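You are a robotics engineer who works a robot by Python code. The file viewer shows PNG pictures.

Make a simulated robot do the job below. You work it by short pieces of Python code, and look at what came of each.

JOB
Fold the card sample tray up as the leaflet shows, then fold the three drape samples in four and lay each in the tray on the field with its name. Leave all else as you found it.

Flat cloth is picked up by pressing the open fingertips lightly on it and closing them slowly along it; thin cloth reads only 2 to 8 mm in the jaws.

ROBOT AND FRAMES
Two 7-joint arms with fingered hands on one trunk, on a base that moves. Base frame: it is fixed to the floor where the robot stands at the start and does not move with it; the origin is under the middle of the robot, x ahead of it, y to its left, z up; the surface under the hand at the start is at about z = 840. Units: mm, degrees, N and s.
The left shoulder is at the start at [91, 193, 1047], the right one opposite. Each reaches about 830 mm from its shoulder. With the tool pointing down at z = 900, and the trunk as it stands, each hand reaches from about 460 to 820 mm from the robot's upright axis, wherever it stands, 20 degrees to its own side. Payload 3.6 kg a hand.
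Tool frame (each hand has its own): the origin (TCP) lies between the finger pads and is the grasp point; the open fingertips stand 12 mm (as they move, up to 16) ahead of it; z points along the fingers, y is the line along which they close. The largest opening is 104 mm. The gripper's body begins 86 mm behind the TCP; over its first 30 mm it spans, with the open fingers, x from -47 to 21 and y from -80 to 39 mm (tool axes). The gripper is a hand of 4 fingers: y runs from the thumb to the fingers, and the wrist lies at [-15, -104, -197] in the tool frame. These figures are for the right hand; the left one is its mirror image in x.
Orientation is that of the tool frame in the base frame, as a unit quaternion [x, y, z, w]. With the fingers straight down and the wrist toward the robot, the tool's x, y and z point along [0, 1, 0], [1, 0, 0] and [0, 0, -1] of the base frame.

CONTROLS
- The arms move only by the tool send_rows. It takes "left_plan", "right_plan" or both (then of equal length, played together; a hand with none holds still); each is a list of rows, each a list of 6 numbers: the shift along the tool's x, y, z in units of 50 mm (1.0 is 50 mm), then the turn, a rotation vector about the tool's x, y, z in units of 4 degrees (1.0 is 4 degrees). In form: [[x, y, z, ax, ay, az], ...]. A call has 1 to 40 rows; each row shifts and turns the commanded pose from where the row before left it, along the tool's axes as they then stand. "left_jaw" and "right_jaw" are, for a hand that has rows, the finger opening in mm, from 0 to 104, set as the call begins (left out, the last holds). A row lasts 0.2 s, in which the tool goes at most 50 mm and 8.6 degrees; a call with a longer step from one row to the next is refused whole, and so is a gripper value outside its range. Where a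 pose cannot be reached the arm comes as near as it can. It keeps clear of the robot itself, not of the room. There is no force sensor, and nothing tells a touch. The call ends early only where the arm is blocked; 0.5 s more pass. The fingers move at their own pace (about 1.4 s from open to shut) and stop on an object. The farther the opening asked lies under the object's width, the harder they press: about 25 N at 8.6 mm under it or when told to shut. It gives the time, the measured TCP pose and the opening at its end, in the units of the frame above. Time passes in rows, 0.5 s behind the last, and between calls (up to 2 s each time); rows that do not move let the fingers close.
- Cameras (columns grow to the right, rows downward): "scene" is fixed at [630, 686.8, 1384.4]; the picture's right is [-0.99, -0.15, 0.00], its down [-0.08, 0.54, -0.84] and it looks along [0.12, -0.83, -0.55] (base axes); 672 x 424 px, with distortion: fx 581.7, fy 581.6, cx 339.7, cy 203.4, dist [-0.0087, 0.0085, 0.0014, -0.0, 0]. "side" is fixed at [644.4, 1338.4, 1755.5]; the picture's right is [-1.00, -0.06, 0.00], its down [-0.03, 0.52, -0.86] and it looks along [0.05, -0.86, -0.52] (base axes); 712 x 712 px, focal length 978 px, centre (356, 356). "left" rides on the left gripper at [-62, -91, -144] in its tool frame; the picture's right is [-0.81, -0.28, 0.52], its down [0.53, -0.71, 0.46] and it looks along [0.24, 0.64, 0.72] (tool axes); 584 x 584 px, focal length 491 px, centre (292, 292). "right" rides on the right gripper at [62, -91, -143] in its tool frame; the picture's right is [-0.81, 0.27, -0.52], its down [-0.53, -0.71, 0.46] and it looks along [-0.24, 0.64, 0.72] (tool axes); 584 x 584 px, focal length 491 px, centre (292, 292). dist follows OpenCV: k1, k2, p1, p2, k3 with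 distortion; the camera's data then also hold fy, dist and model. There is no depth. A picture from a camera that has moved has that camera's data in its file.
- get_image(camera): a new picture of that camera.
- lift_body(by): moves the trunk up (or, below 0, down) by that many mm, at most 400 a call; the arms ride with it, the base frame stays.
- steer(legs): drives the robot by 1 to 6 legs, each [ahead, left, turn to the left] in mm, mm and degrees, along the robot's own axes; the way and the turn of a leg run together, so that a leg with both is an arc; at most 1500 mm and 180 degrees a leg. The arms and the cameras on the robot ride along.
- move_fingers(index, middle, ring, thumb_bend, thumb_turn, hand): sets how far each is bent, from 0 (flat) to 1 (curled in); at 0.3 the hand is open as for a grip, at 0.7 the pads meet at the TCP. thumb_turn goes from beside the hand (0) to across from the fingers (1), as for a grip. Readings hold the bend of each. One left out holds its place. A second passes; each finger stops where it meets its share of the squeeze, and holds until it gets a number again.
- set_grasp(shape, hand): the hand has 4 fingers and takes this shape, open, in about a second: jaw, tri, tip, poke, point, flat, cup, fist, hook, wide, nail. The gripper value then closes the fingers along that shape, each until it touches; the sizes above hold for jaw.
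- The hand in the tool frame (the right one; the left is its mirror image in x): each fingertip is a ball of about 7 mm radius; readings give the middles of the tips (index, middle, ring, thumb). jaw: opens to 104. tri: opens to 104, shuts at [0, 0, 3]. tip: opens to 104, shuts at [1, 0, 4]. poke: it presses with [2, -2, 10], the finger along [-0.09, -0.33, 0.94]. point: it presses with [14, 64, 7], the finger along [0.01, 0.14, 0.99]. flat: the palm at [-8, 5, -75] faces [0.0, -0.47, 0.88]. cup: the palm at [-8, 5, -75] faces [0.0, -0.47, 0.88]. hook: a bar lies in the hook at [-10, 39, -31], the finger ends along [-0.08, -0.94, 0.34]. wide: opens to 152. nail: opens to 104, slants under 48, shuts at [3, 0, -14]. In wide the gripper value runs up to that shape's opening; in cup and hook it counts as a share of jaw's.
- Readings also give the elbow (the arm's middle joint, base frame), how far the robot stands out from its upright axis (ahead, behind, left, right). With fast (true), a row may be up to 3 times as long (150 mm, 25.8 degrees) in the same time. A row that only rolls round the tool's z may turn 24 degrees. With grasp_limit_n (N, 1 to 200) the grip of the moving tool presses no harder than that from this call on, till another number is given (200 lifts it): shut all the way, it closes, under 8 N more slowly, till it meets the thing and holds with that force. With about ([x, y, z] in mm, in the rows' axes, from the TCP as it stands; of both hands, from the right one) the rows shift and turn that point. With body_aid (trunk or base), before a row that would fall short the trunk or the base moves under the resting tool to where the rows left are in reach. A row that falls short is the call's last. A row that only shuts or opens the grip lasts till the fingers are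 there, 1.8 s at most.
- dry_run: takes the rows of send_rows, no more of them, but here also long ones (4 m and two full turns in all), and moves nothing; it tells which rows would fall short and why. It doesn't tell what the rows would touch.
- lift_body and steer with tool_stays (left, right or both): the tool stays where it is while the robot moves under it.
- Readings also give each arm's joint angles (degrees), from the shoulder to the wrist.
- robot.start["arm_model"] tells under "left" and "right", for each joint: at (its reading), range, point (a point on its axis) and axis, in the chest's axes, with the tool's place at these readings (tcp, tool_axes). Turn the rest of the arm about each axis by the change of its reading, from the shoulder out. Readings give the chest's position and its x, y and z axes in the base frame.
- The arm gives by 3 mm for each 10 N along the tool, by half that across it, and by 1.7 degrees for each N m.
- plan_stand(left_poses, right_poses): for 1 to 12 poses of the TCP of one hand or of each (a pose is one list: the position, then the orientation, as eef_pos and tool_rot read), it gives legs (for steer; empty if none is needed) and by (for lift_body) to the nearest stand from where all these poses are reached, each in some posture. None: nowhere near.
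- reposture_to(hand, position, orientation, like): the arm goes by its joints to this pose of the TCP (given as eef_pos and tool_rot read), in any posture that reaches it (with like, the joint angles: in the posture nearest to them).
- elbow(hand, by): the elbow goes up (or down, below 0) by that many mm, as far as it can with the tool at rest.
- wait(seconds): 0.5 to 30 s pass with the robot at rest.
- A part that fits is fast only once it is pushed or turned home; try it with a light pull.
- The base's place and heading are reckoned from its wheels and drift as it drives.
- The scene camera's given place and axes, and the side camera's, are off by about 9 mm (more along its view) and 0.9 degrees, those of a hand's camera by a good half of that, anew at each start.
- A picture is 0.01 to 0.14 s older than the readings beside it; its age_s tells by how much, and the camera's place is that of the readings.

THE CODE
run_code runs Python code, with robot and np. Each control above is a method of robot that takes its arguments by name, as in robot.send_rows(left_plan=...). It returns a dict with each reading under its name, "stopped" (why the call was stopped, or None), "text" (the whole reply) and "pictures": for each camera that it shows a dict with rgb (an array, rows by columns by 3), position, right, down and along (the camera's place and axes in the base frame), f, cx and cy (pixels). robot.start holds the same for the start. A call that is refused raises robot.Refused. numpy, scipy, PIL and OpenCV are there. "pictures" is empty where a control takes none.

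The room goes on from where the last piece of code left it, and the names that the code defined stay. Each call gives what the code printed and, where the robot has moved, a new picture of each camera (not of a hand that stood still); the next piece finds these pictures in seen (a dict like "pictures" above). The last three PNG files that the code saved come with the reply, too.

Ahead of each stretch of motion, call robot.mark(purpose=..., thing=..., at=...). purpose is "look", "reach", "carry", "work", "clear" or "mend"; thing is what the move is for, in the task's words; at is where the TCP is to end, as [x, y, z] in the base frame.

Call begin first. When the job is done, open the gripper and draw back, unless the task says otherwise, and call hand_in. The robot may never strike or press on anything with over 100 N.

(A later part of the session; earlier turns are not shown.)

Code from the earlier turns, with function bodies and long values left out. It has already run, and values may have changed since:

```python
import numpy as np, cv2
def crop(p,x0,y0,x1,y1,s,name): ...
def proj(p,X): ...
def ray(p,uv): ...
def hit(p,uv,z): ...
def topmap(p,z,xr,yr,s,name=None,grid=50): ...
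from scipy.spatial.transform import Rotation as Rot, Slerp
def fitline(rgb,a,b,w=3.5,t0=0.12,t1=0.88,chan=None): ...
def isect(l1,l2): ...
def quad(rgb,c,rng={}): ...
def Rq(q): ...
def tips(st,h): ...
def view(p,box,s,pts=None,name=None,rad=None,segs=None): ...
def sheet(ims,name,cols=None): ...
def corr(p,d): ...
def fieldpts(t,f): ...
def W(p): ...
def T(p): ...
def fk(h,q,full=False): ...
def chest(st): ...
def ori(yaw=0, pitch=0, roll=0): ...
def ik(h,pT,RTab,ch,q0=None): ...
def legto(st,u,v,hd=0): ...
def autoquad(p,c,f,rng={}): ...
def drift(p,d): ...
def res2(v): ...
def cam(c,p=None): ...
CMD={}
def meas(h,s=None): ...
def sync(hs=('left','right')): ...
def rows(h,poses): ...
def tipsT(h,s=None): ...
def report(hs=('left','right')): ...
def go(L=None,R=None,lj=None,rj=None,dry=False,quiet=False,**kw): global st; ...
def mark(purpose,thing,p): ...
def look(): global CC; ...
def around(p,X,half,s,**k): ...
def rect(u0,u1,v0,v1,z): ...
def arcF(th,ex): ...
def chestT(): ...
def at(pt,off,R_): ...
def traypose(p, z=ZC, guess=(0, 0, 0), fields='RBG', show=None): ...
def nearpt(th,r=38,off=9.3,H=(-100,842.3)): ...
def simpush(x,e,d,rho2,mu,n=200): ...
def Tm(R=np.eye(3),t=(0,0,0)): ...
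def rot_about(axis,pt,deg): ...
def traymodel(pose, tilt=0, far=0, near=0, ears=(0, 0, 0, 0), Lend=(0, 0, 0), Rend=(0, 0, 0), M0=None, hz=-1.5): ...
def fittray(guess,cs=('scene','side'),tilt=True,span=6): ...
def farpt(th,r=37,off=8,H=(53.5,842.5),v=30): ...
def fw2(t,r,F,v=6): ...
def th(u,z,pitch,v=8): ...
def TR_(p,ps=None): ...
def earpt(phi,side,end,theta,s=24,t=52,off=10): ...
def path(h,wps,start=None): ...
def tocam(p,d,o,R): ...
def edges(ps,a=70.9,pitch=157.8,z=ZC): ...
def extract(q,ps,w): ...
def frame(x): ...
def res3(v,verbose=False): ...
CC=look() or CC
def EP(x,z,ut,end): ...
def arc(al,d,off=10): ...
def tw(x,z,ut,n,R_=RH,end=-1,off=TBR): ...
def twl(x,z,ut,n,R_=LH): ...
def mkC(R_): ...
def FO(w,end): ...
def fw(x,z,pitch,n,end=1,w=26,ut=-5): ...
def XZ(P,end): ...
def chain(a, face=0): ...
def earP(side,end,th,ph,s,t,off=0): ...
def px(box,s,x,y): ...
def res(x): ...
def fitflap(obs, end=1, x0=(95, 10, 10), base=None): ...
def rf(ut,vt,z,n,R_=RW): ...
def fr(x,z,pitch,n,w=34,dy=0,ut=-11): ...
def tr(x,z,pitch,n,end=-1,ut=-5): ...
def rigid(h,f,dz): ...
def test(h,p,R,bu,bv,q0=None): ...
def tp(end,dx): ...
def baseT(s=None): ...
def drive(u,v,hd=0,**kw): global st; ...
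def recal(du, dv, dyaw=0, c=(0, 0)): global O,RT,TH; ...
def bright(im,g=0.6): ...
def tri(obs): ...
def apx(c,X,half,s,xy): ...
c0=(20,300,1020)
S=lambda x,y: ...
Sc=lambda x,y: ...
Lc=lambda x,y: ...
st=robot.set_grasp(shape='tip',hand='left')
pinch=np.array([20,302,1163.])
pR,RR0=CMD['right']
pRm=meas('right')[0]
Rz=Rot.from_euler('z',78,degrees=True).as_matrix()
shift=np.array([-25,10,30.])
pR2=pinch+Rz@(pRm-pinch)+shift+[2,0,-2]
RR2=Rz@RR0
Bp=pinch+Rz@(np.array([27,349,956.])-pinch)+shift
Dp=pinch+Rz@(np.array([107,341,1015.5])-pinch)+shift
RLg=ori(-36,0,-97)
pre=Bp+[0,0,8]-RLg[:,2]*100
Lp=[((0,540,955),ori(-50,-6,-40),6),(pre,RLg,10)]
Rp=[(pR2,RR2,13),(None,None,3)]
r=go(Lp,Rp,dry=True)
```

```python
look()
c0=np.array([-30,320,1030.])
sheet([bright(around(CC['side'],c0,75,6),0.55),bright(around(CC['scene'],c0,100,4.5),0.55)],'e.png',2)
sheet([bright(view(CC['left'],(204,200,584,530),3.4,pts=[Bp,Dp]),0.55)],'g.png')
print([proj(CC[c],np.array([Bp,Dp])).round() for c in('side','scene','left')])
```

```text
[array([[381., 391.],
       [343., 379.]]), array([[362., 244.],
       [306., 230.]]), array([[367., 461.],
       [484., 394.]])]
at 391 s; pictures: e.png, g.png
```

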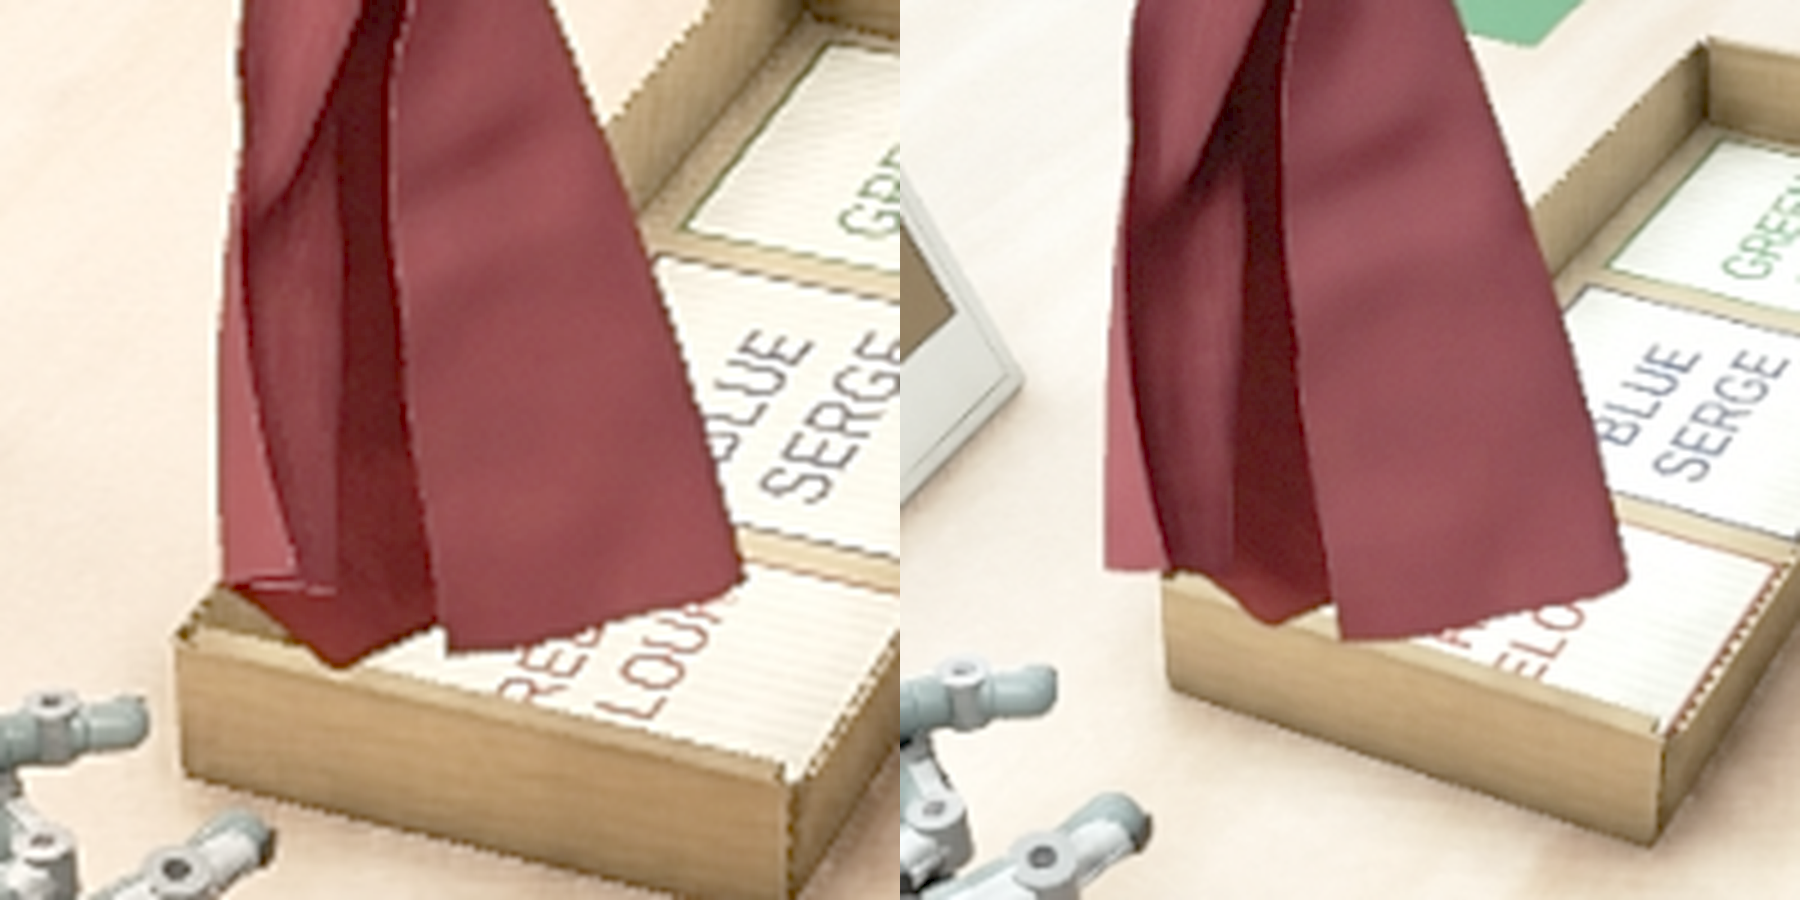

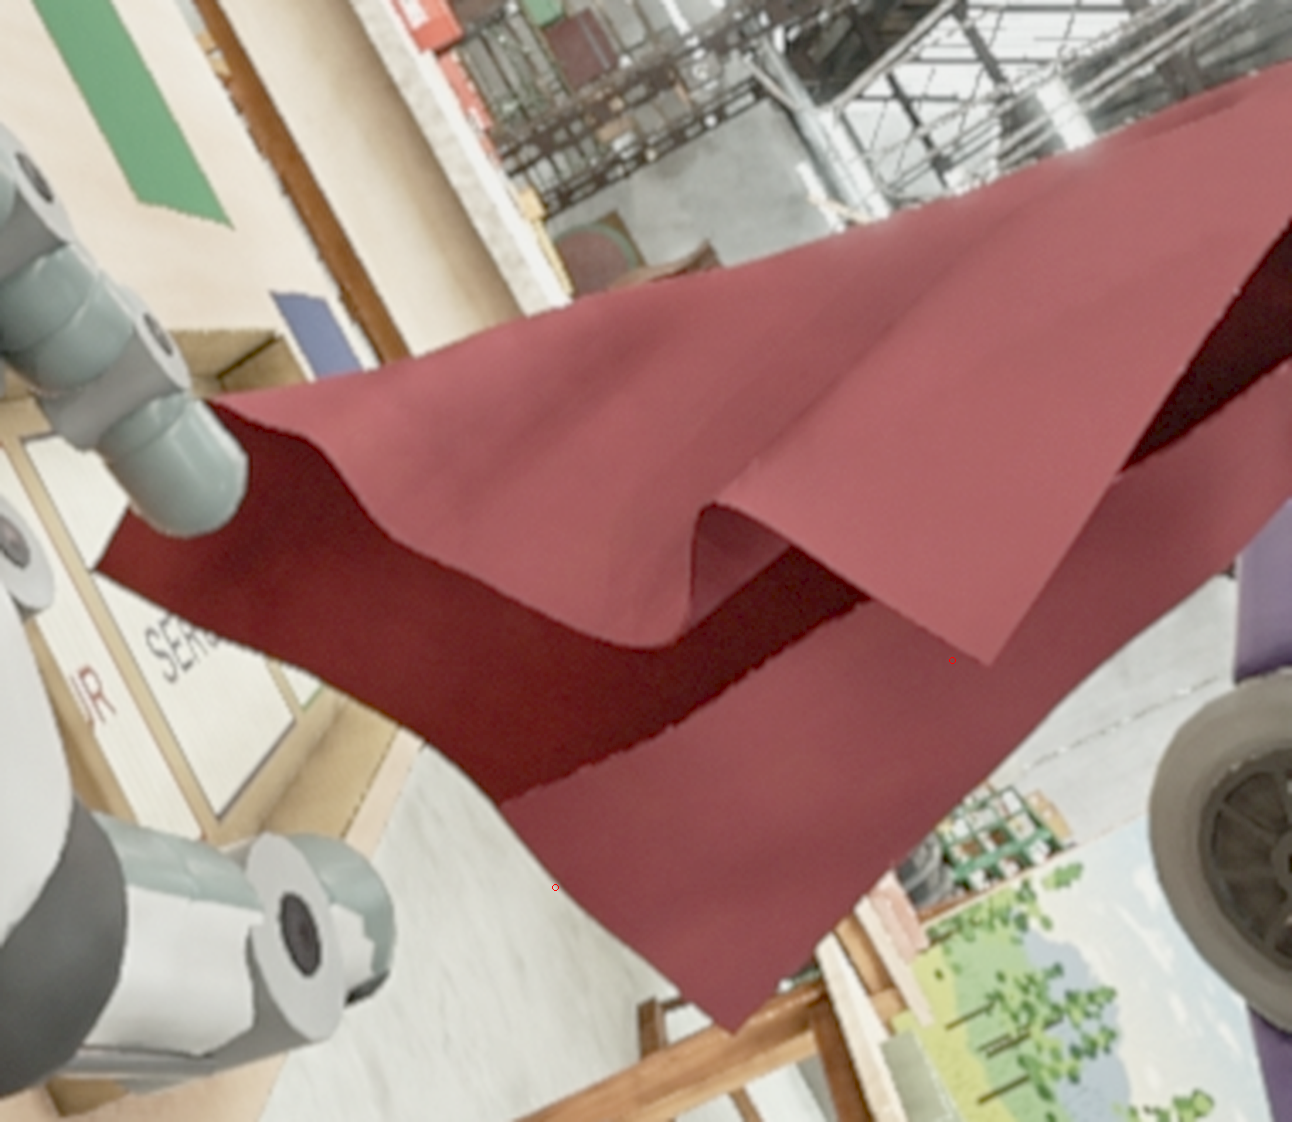

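```python
S=lambda x,y:('side',apx('side',c0,75,6,(x,y))); Sc=lambda x,y:('scene',apx('scene',c0,100,4.5,(x-900,y))); Lc=lambda x,y:('left',np.array([204+x/3.4-.5,200+y/3.4-.5]))
B1=tri([S(447,656),Sc(1340,639),Lc(499,803)]); print('B',B1)
F1=tri([S(747,577),Sc(1630,578),Lc(735,1035)]); print('flute',F1)
print('C',tri([S(340,670),Sc(1280,626),Lc(95,568)]))
print('D',tri([S(335,592),Sc(1235,580),Lc(990,665)]))
# a point higher on edge AB
best=min(((tri([S(x,y),Lc(870,598)]),x,y) for x,y in zip(np.interp(np.arange(200,660,5),[200,350,500,656],[392,404,422,447]),np.arange(200,660,5))),key=lambda t:sum(t[0][1])); print(best)
```

```text
B (array([-33.8, 336.2, 985.5]), [0.3, 0.1, 1.2])
flute (array([-93.2, 291. , 994.6]), [0.6, 0.4, 2.3])
C (array([ 24.3, 265. , 923.5]), [0.5, 0.8, 1.0])
D (array([ -33.9,  397.7, 1044.3]), [3.2, 5.3, 19.7])
((array([ -29.4,  343.3, 1045. ]), [0.1, 0.2]), np.float64(416.0), np.int64(450))
at 391 s; pictures: none, as the robot has not moved
```

```python
RLg=ori(-44,0,-97); G=np.array([-44,329.3,1000.]); bias=np.array([1.2,3.5,1.7])
tcp=G-4*RLg[:,2]+bias
Lp=[(tcp-RLg[:,2]*45-[0,0,3],RLg,4),(tcp,RLg,4)]
r=go(Lp,None,dry=True)
if 'every row' in r['text']:
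    go(Lp,None,lj=32)
    look()
    sheet([bright(around(CC['side'],G,50,6),0.55),bright(around(CC['scene'],G,60,5),0.55),bright(view(CC['left'],(180,290,380,490),3),0.55)],'e.png',3)
```

```text
left rows 8 max step [13.  2.]
every row is in reach
left fingertips at the last pose, as now bent (base frame): [[708.0, 149.0, 1000.0], [739.0, 199.0, 985.0], [743.0, 204.0, 968.0], [684.0, 199.0, 1000.0]]
t 393.5 stopped None
left pos [ -41.4  332.9 1000.1] err [-1.3 -2.8 -1.1] rot err [-0.  -0.4  0.1] open 31.8 q [90.5, 26.9, -41.4, 73.2, 139.9, -69.0, 18.9]
   tips [[-27.7, 313.3, 1000.8], [-12.1, 368.5, 985.9], [-9.8, 374.8, 968.8], [-61.3, 347.4, 1000.2]] tool [[0.0, 23.4, 4.7], [8.7, -3.7, -47.3], [24.9, -6.5, -55.4], [0.1, -24.4, 3.3]]
>> left joints allow a turn about the tool's z of: [70.0, -90.0]
at 394 s; pictures: scene, left, side, e.png
```

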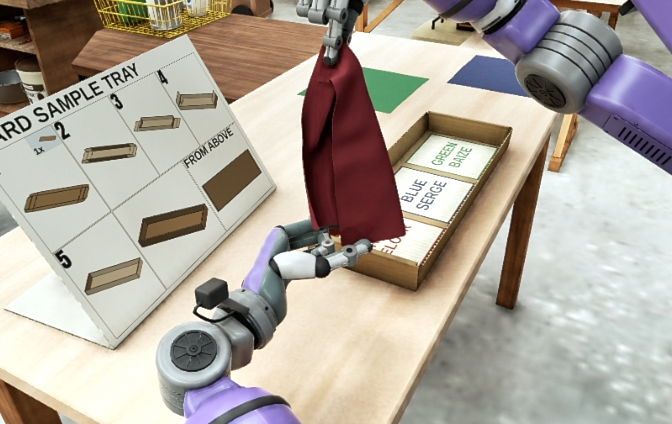

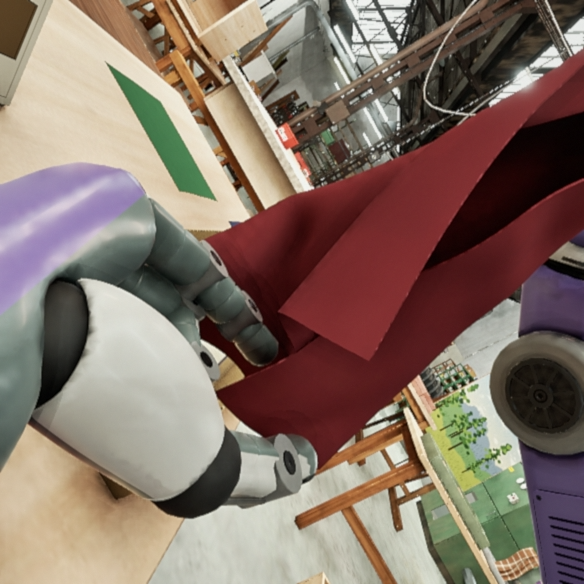

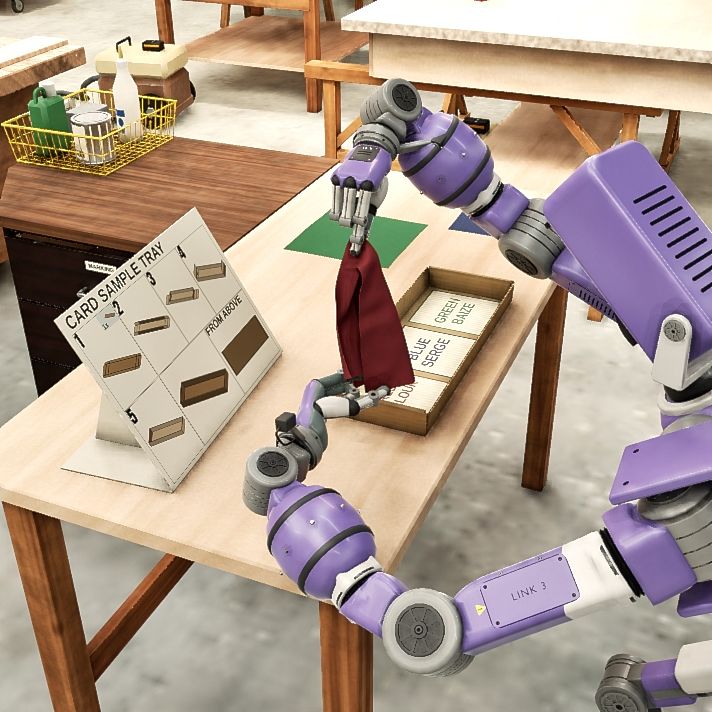

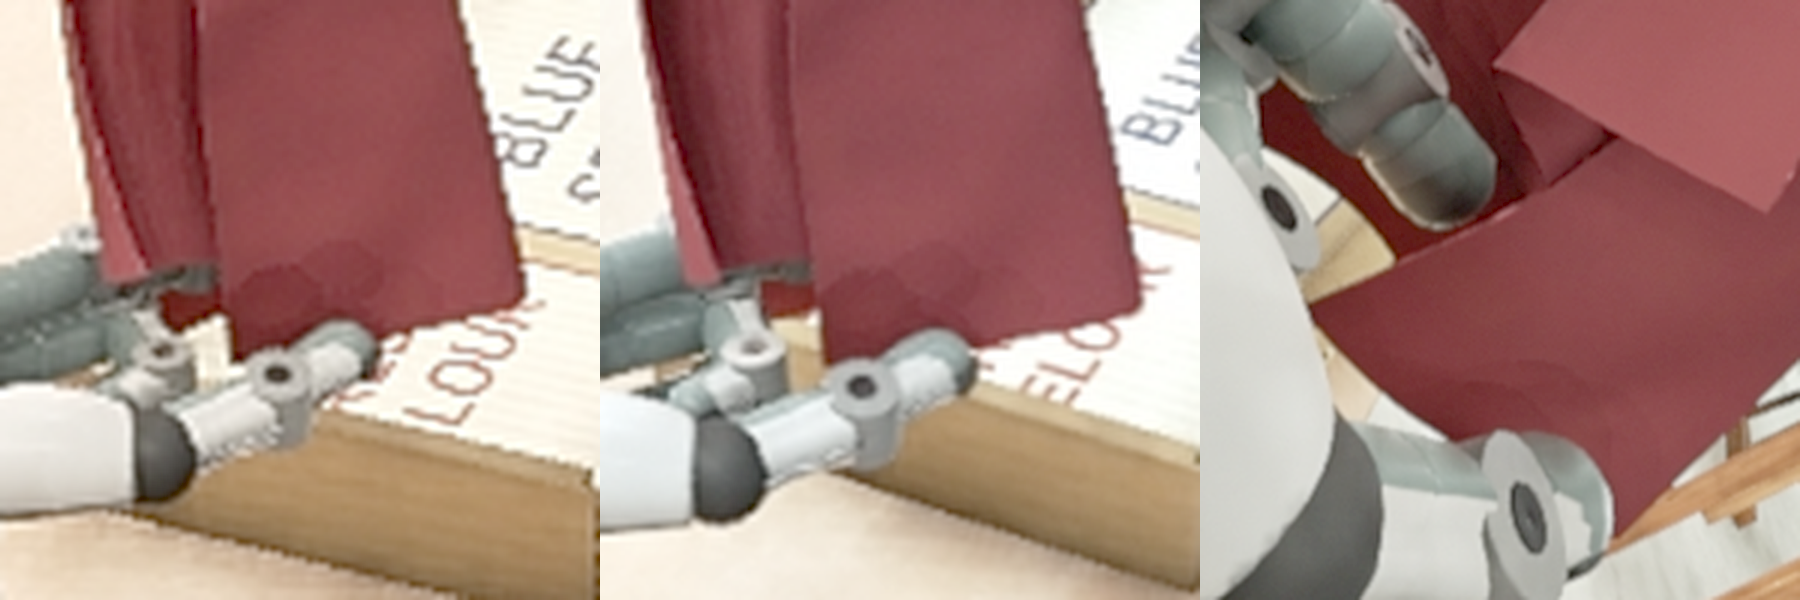

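```python
go([(None,None,1)],None,lj=0,grasp_limit_n=7)
look()
sheet([bright(around(CC['side'],G,50,6),0.55),bright(around(CC['scene'],G,60,5),0.55),bright(view(CC['left'],(180,290,380,490),3),0.55)],'e.png',3)
Lp=[((-50,400,1030),ori(-30,-3,-70),5),((-70,465,1075),ori(-12,-4,-35),6),((-85,482,1092),ori(0,-3,-8),5)]
Rp=[((-25,300,1150),ori(62,-20,0),5),((-65,283,1075),ori(26,-10,0),6),((-85,279,1040),ori(0,-3,0),5)]
r=go(Lp,Rp,dry=True)
print([round(float(np.linalg.norm(a[0]-b[0]))) for a,b in zip(path('left',Lp),path('right',Rp))])
```

```text
t 395.6 stopped None
left pos [-41.3 332.8 999.9] err [-1.2 -2.9 -1.3] rot err [ 0.1 -0.3  0.1] open 0.0 q [90.5, 26.8, -41.4, 73.1, 139.8, -69.0, 18.9]
   tips [[-39.6, 324.3, 1001.0], [-12.0, 368.5, 985.7], [-9.8, 374.8, 968.7], [-49.5, 335.3, 1000.2]] tool [[-0.5, 7.1, 5.1], [8.7, -3.7, -47.3], [24.9, -6.5, -55.4], [0.1, -7.7, 3.9]]
>> left joints allow a turn about the tool's z of: [70.0, -90.0]
left rows 16 max step [16.   6.7]
right rows 16 max step [16.1  6.3]
every row is in reach
left fingertips at the last pose, as now bent (base frame): [[709.0, 324.0, 1087.0], [705.0, 346.0, 1147.0], [709.0, 363.0, 1150.0], [699.0, 331.0, 1085.0]]
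right fingertips at the last pose, as now bent (base frame): [[648.0, 140.0, 1035.0], [631.0, 134.0, 1100.0], [623.0, 120.0, 1106.0], [635.0, 143.0, 1037.0]]
[191, 181, 171, 164, 158, 155, 154, 158, 165, 174, 182, 188, 194, 200, 205, 210]
at 397 s; pictures: scene, left, side, e.png
```

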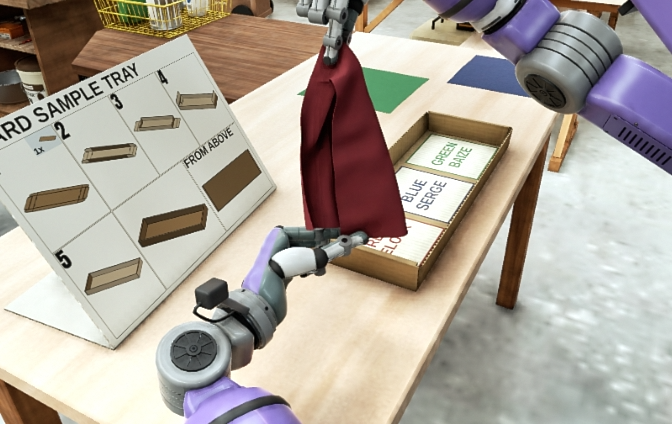

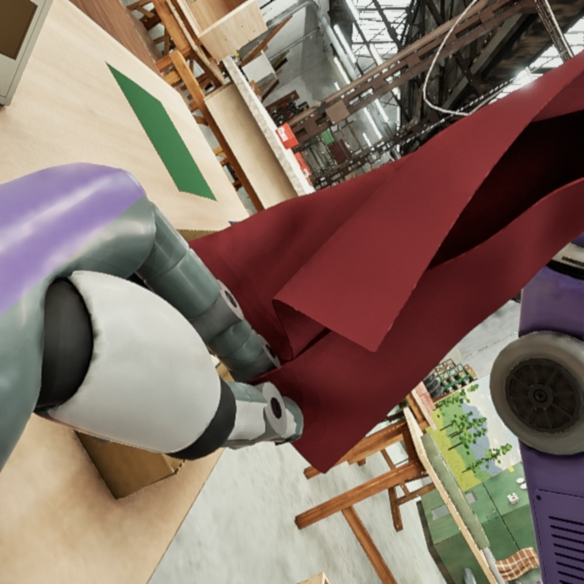

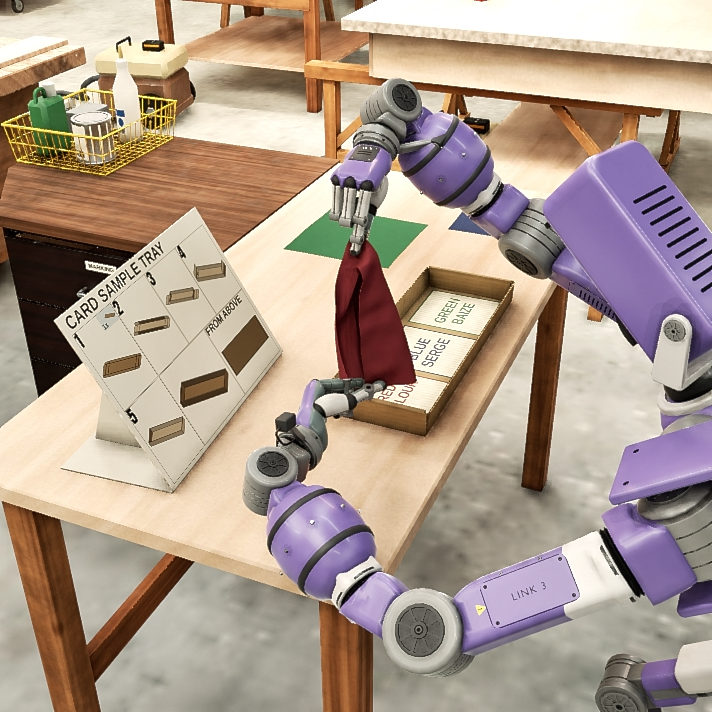

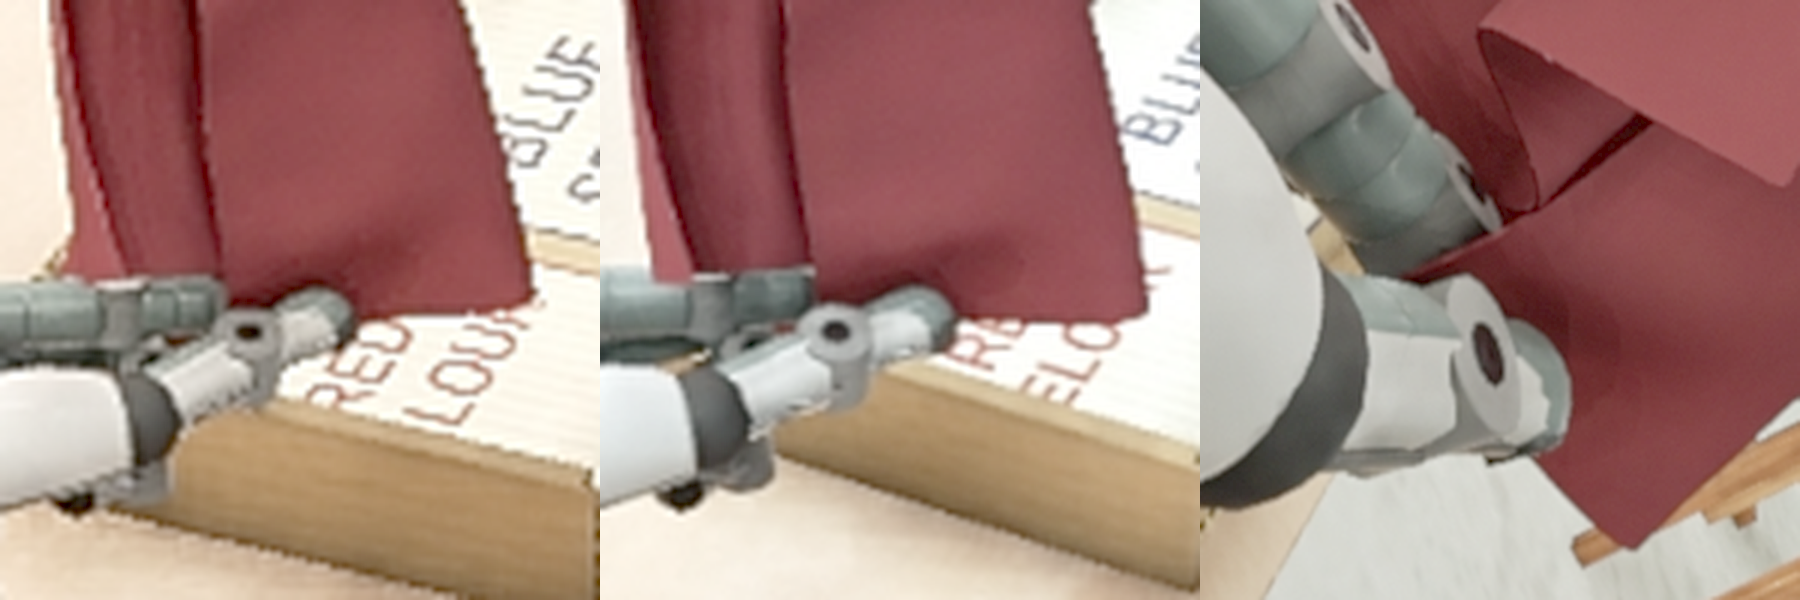

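```python
Lp=[((-55,375,1012),ori(-38,-1,-85),5),((-68,450,1060),ori(-18,-4,-45),6),((-82,481,1096),ori(0,-3,-8),6)]
Rp=[((-15,305,1188),ori(55,-20,0),5),((-58,287,1100),ori(20,-10,0),6),((-82,281,1044),ori(0,-3,0),6)]
r=go(Lp,Rp,dry=True)
print([round(float(np.linalg.norm(a[0]-b[0]))) for a,b in zip(path('left',Lp),path('right',Rp))])
if 'every row' in r['text']:
    go(Lp,Rp)
    look()
```

```text
left rows 17 max step [17.2  7.6]
right rows 17 max step [21.   7.7]
every row is in reach
left fingertips at the last pose, as now bent (base frame): [[711.0, 323.0, 1091.0], [708.0, 345.0, 1151.0], [711.0, 361.0, 1154.0], [701.0, 329.0, 1089.0]]
right fingertips at the last pose, as now bent (base frame): [[652.0, 141.0, 1039.0], [634.0, 135.0, 1104.0], [626.0, 121.0, 1110.0], [639.0, 143.0, 1041.0]]
[198, 197, 196, 195, 194, 188, 178, 168, 163, 164, 168, 173, 179, 186, 193, 200, 207]
t 401.4 stopped None
left pos [ -82.8  477.5 1093.7] err [-0.8 -3.5 -2.3] rot err [ 0.  -0.4 -0.1] open 0.0 q [138.6, 48.5, -58.7, 114.8, 80.8, -100.6, 65.3]
   tips [[-78.9, 475.1, 1090.0], [-89.0, 494.8, 1150.9], [-91.0, 510.9, 1154.5], [-90.9, 478.4, 1088.9]] tool [[-1.8, 3.6, 4.2], [9.2, -2.9, -59.3], [24.6, -4.7, -65.2], [1.5, -8.4, 4.1]]
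right pos [ -83.9  282.5 1044.8] err [-1.9  1.5  0.8] rot err [-0.1 -0.1 -0.1] open 0.1 q [142.6, 33.4, -72.3, 115.8, 74.6, -102.0, 77.6]
   tips [[-74.3, 284.9, 1038.6], [-89.3, 273.6, 1104.1], [-91.6, 257.7, 1110.4], [-87.4, 284.0, 1040.7]] tool [[2.4, 9.3, 6.7], [-9.0, -2.1, -59.5], [-24.9, -4.0, -65.9], [1.5, -3.7, 3.9]]
>> left joints allow a turn about the tool's z of: [140.0, -70.0]
>> right joints allow a turn about the tool's z of: [90.0, -170.0]
at 402 s; pictures: scene, right, left, side
```

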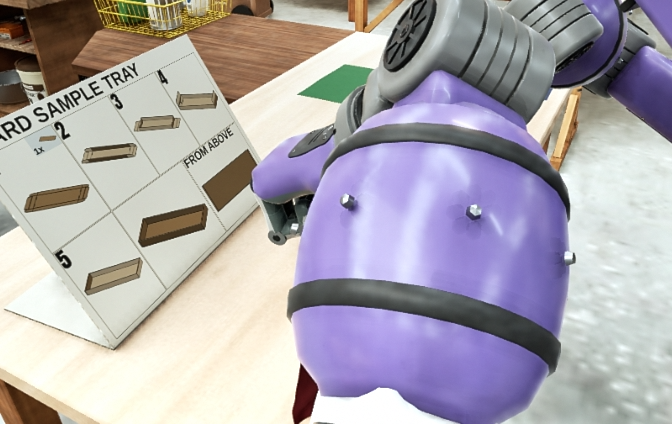

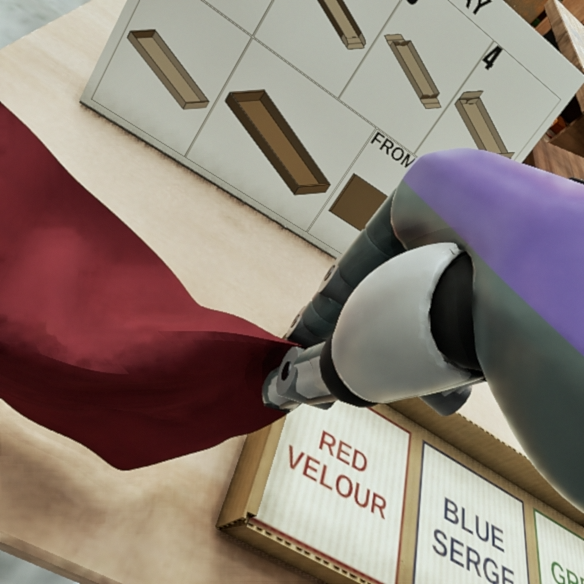

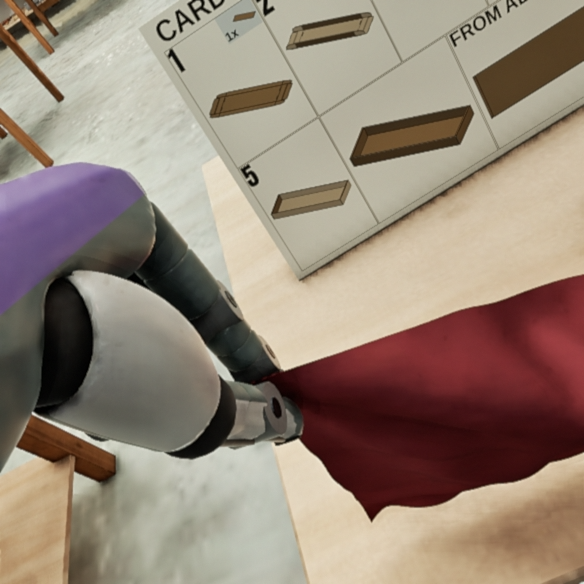

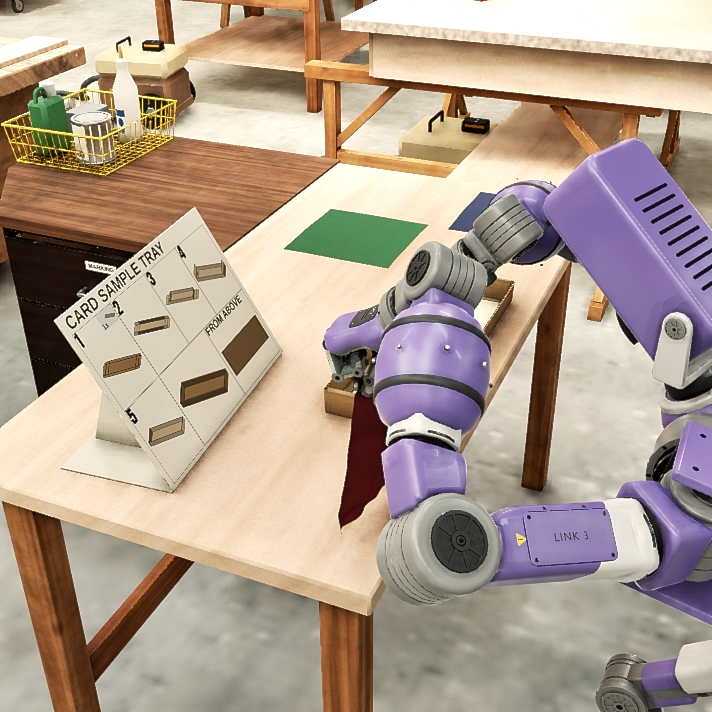

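```python
look()
print('C',tri([('left',(371,521)),('side',(341,531))]))
print('kink',tri([('left',(548,463)),('right',(122,469))]))
for uv in[(122,469),(262,425),(0,400),(60,437)]:
    print(uv,[hit(CC['right'],np.array(uv,float),z).round(0).tolist() for z in(860,880,900,950,1000)])
sheet([bright(view(CC['right'],(0,250,334,584),2.7),0.5),bright(view(CC['left'],(250,250,584,584),2.7),0.5)],'e.png')
```

```text
C (array([-64.4, 503.9, 872. ]), [0.8, 0.4])
kink (array([-95.7, 346.4, 922.3]), [78.4, 81.7])
(122, 469) [[-79.0, 297.0, 860.0], [-86.0, 300.0, 880.0], [-92.0, 303.0, 900.0], [-109.0, 310.0, 950.0], [-125.0, 317.0, 1000.0]]
(262, 425) [[-5.0, 217.0, 860.0], [-16.0, 224.0, 880.0], [-27.0, 232.0, 900.0], [-55.0, 252.0, 950.0], [-83.0, 271.0, 1000.0]]
(0, 400) [[-75.0, 381.0, 860.0], [-81.0, 378.0, 880.0], [-88.0, 376.0, 900.0], [-106.0, 370.0, 950.0], [-123.0, 365.0, 1000.0]]
(60, 437) [[-78.0, 340.0, 860.0], [-85.0, 340.0, 880.0], [-92.0, 340.0, 900.0], [-108.0, 341.0, 950.0], [-125.0, 341.0, 1000.0]]
at 402 s; pictures: e.png
```

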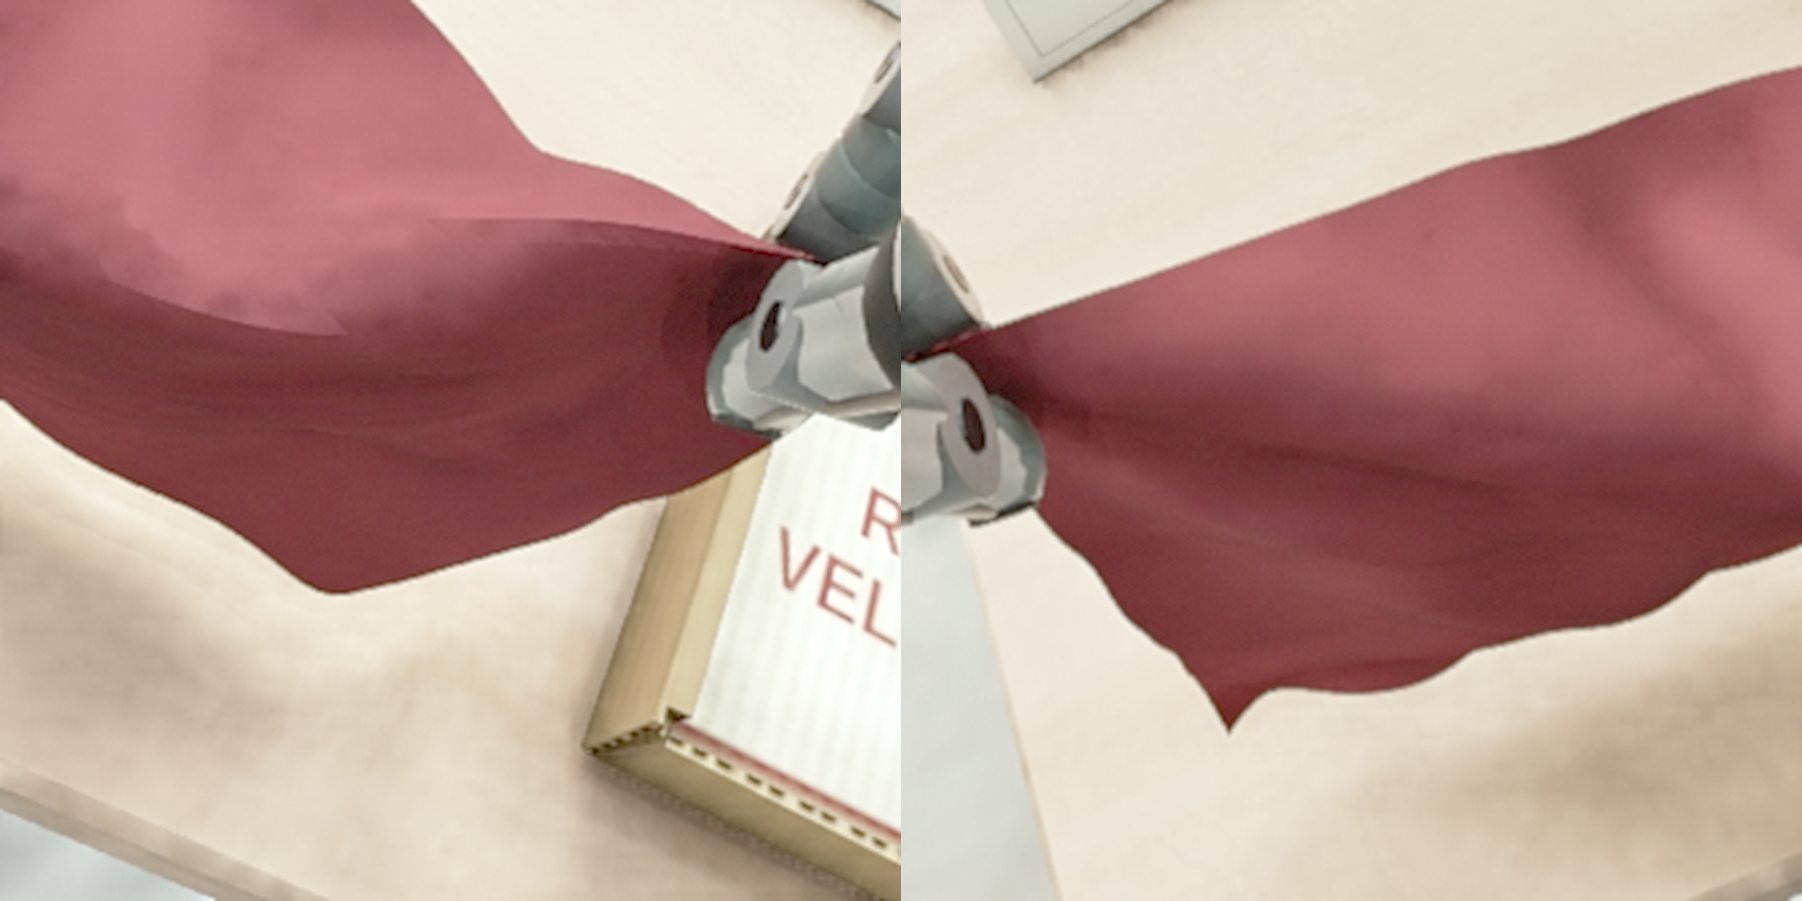

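```python
Lp=[((-76,481,1098),ori(0,-3,-8),5)]
Rp=[((-76,274,1050),ori(-28,6,0),5)]
r=go(Lp,Rp,dry=True)
if 'every row' in r['text']:
    go(Lp,Rp)
    look()
```

```text
left rows 5 max step [1.5 0. ]
right rows 5 max step [2.6 5.9]
every row is in reach
left fingertips at the last pose, as now bent (base frame): [[717.0, 320.0, 1093.0], [714.0, 343.0, 1153.0], [718.0, 359.0, 1158.0], [707.0, 327.0, 1092.0]]
right fingertips at the last pose, as now bent (base frame): [[653.0, 128.0, 1044.0], [641.0, 124.0, 1110.0], [629.0, 114.0, 1117.0], [643.0, 137.0, 1047.0]]
t 403.4 stopped None
left pos [ -77.4  478.2 1096. ] err [-1.4 -2.8 -2. ] rot err [-0.2 -0.2 -0.2] open 0.0 q [139.9, 47.9, -59.2, 112.8, 81.1, -100.6, 64.1]
   tips [[-73.6, 475.8, 1092.3], [-83.5, 495.8, 1153.1], [-85.4, 511.9, 1156.7], [-85.5, 479.1, 1091.3]] tool [[-1.8, 3.6, 4.2], [9.2, -2.9, -59.3], [24.6, -4.7, -65.2], [1.5, -8.4, 4.1]]
right pos [ -79.1  275.8 1049.6] err [-3.1  1.8 -0.4] rot err [ 0.2 -0.2  0.1] open 0.1 q [153.1, 26.6, -83.9, 102.0, 87.0, -109.0, 98.9]
   tips [[-70.4, 274.0, 1042.0], [-79.8, 265.8, 1109.0], [-88.3, 252.3, 1115.5], [-82.0, 279.1, 1046.1]] tool [[2.4, 9.3, 6.7], [-9.0, -2.1, -59.5], [-24.9, -4.0, -65.9], [1.5, -3.7, 3.9]]
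>> left joints allow a turn about the tool's z of: [140.0, -70.0]
>> right joints allow a turn about the tool's z of: [60.0, -170.0]
at 404 s; pictures: scene, right, left, side
```

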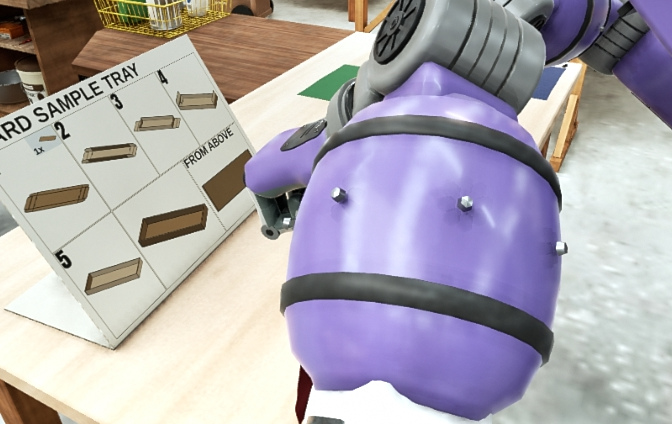

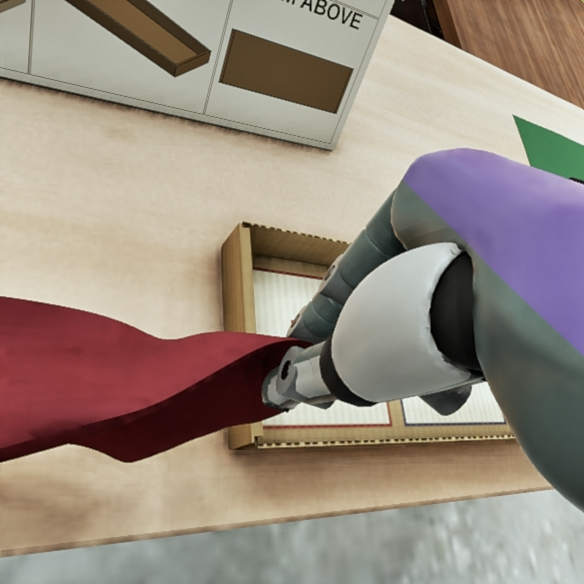

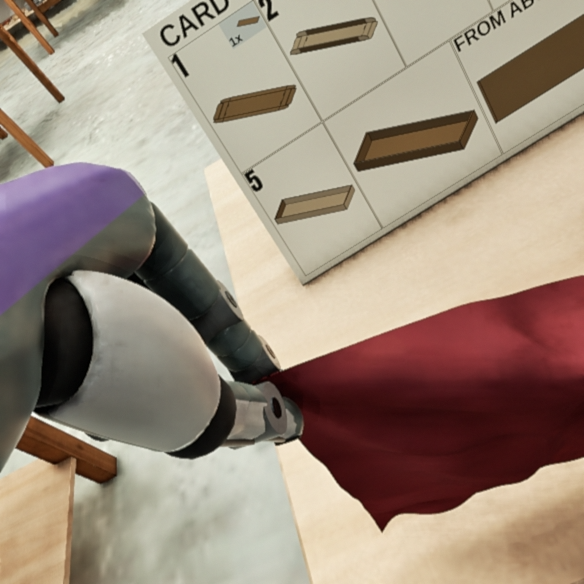

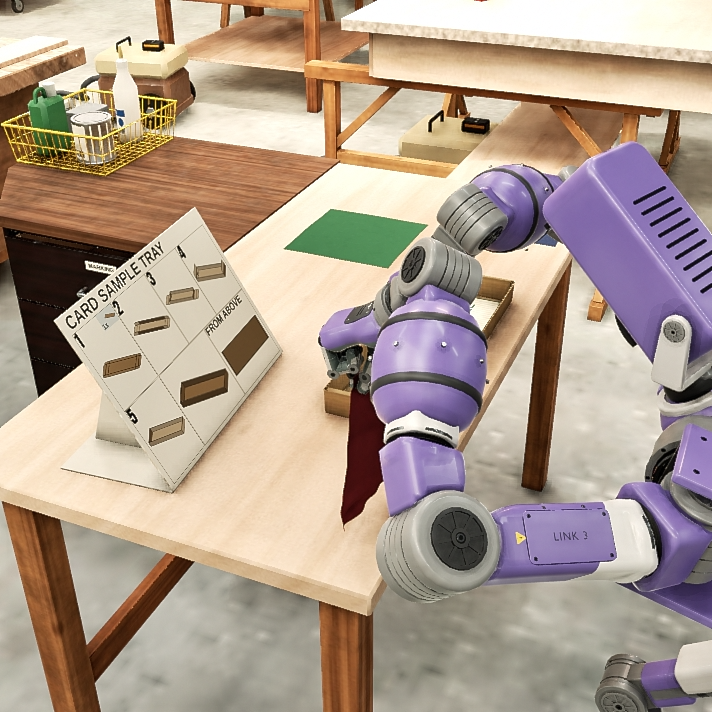

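```python
Rp=[((-90,277,1020),ori(-22,0,0),3),((-56,297,992),ori(-18,2,0),3),((0,305,937),ori(-10,2,0),4),((50,308,884),ori(-3,1,0),4),((74,309,857),ori(0,0,0),3)]
Lp=[((-90,481,1068),ori(0,-3,-8),3),((-56,501,1040),ori(0,0,-8),3),((3,507,982),ori(0,2,-6),4),((72,508,914),ori(0,2,-4),4),((130,508,864),ori(0,2,-3),3)]
r=go(Lp,Rp,dry=True)
print([round(float(np.linalg.norm(a[0]-b[0]))) for a,b in zip(path('left',Lp),path('right',Rp))])
if 'every row' in r['text']:
    mark('mend','red velour sample',Rp[-1][0])
    go(Lp,Rp)
    look()
    sheet([topmap(CC[c],842,(-140,200),(230,570),2.6,grid=50) for c in('left','right','scene','side')],'g.png',2)
```

```text
left rows 17 max step [27.9  1. ]
right rows 17 max step [20.7  2.8]
every row is in reach
left fingertips at the last pose, as now bent (base frame): [[922.0, 276.0, 860.0], [921.0, 292.0, 922.0], [926.0, 307.0, 928.0], [911.0, 283.0, 860.0]]
right fingertips at the last pose, as now bent (base frame): [[810.0, 114.0, 853.0], [794.0, 108.0, 918.0], [787.0, 94.0, 925.0], [796.0, 118.0, 855.0]]
[212, 211, 210, 209, 209, 210, 209, 208, 208, 207, 206, 205, 204, 203, 204, 205, 207]
t 407.7 stopped None
left pos [129.2 504.2 863.5] err [-0.8 -3.8 -0.5] rot err [-0.2 -0.3 -0.2] open 0.0 q [117.9, 33.1, -72.7, 71.5, 60.4, -70.1, 39.1]
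   tips [[132.7, 502.1, 859.3], [128.1, 516.6, 922.3], [126.5, 532.3, 927.3], [120.7, 505.5, 859.6]] tool [[-1.8, 3.6, 4.2], [9.2, -2.9, -59.3], [24.6, -4.7, -65.2], [1.5, -8.4, 4.1]]
right pos [ 73.7 310.3 859.6] err [-0.3  1.3  2.6] rot err [-0.1 -0.3 -0.1] open 0.1 q [130.9, 21.7, -95.6, 84.2, 60.7, -71.0, 69.0]
   tips [[83.1, 312.6, 853.0], [71.3, 301.4, 919.1], [69.3, 285.5, 925.5], [70.1, 311.8, 855.7]] tool [[2.4, 9.3, 6.7], [-9.0, -2.1, -59.5], [-24.9, -4.0, -65.9], [1.5, -3.7, 3.9]]
>> left joints allow a turn about the tool's z of: [60.0, -70.0]
>> right joints allow a turn about the tool's z of: [60.0, -100.0]
at 408 s; pictures: scene, right, left, side, g.png
```

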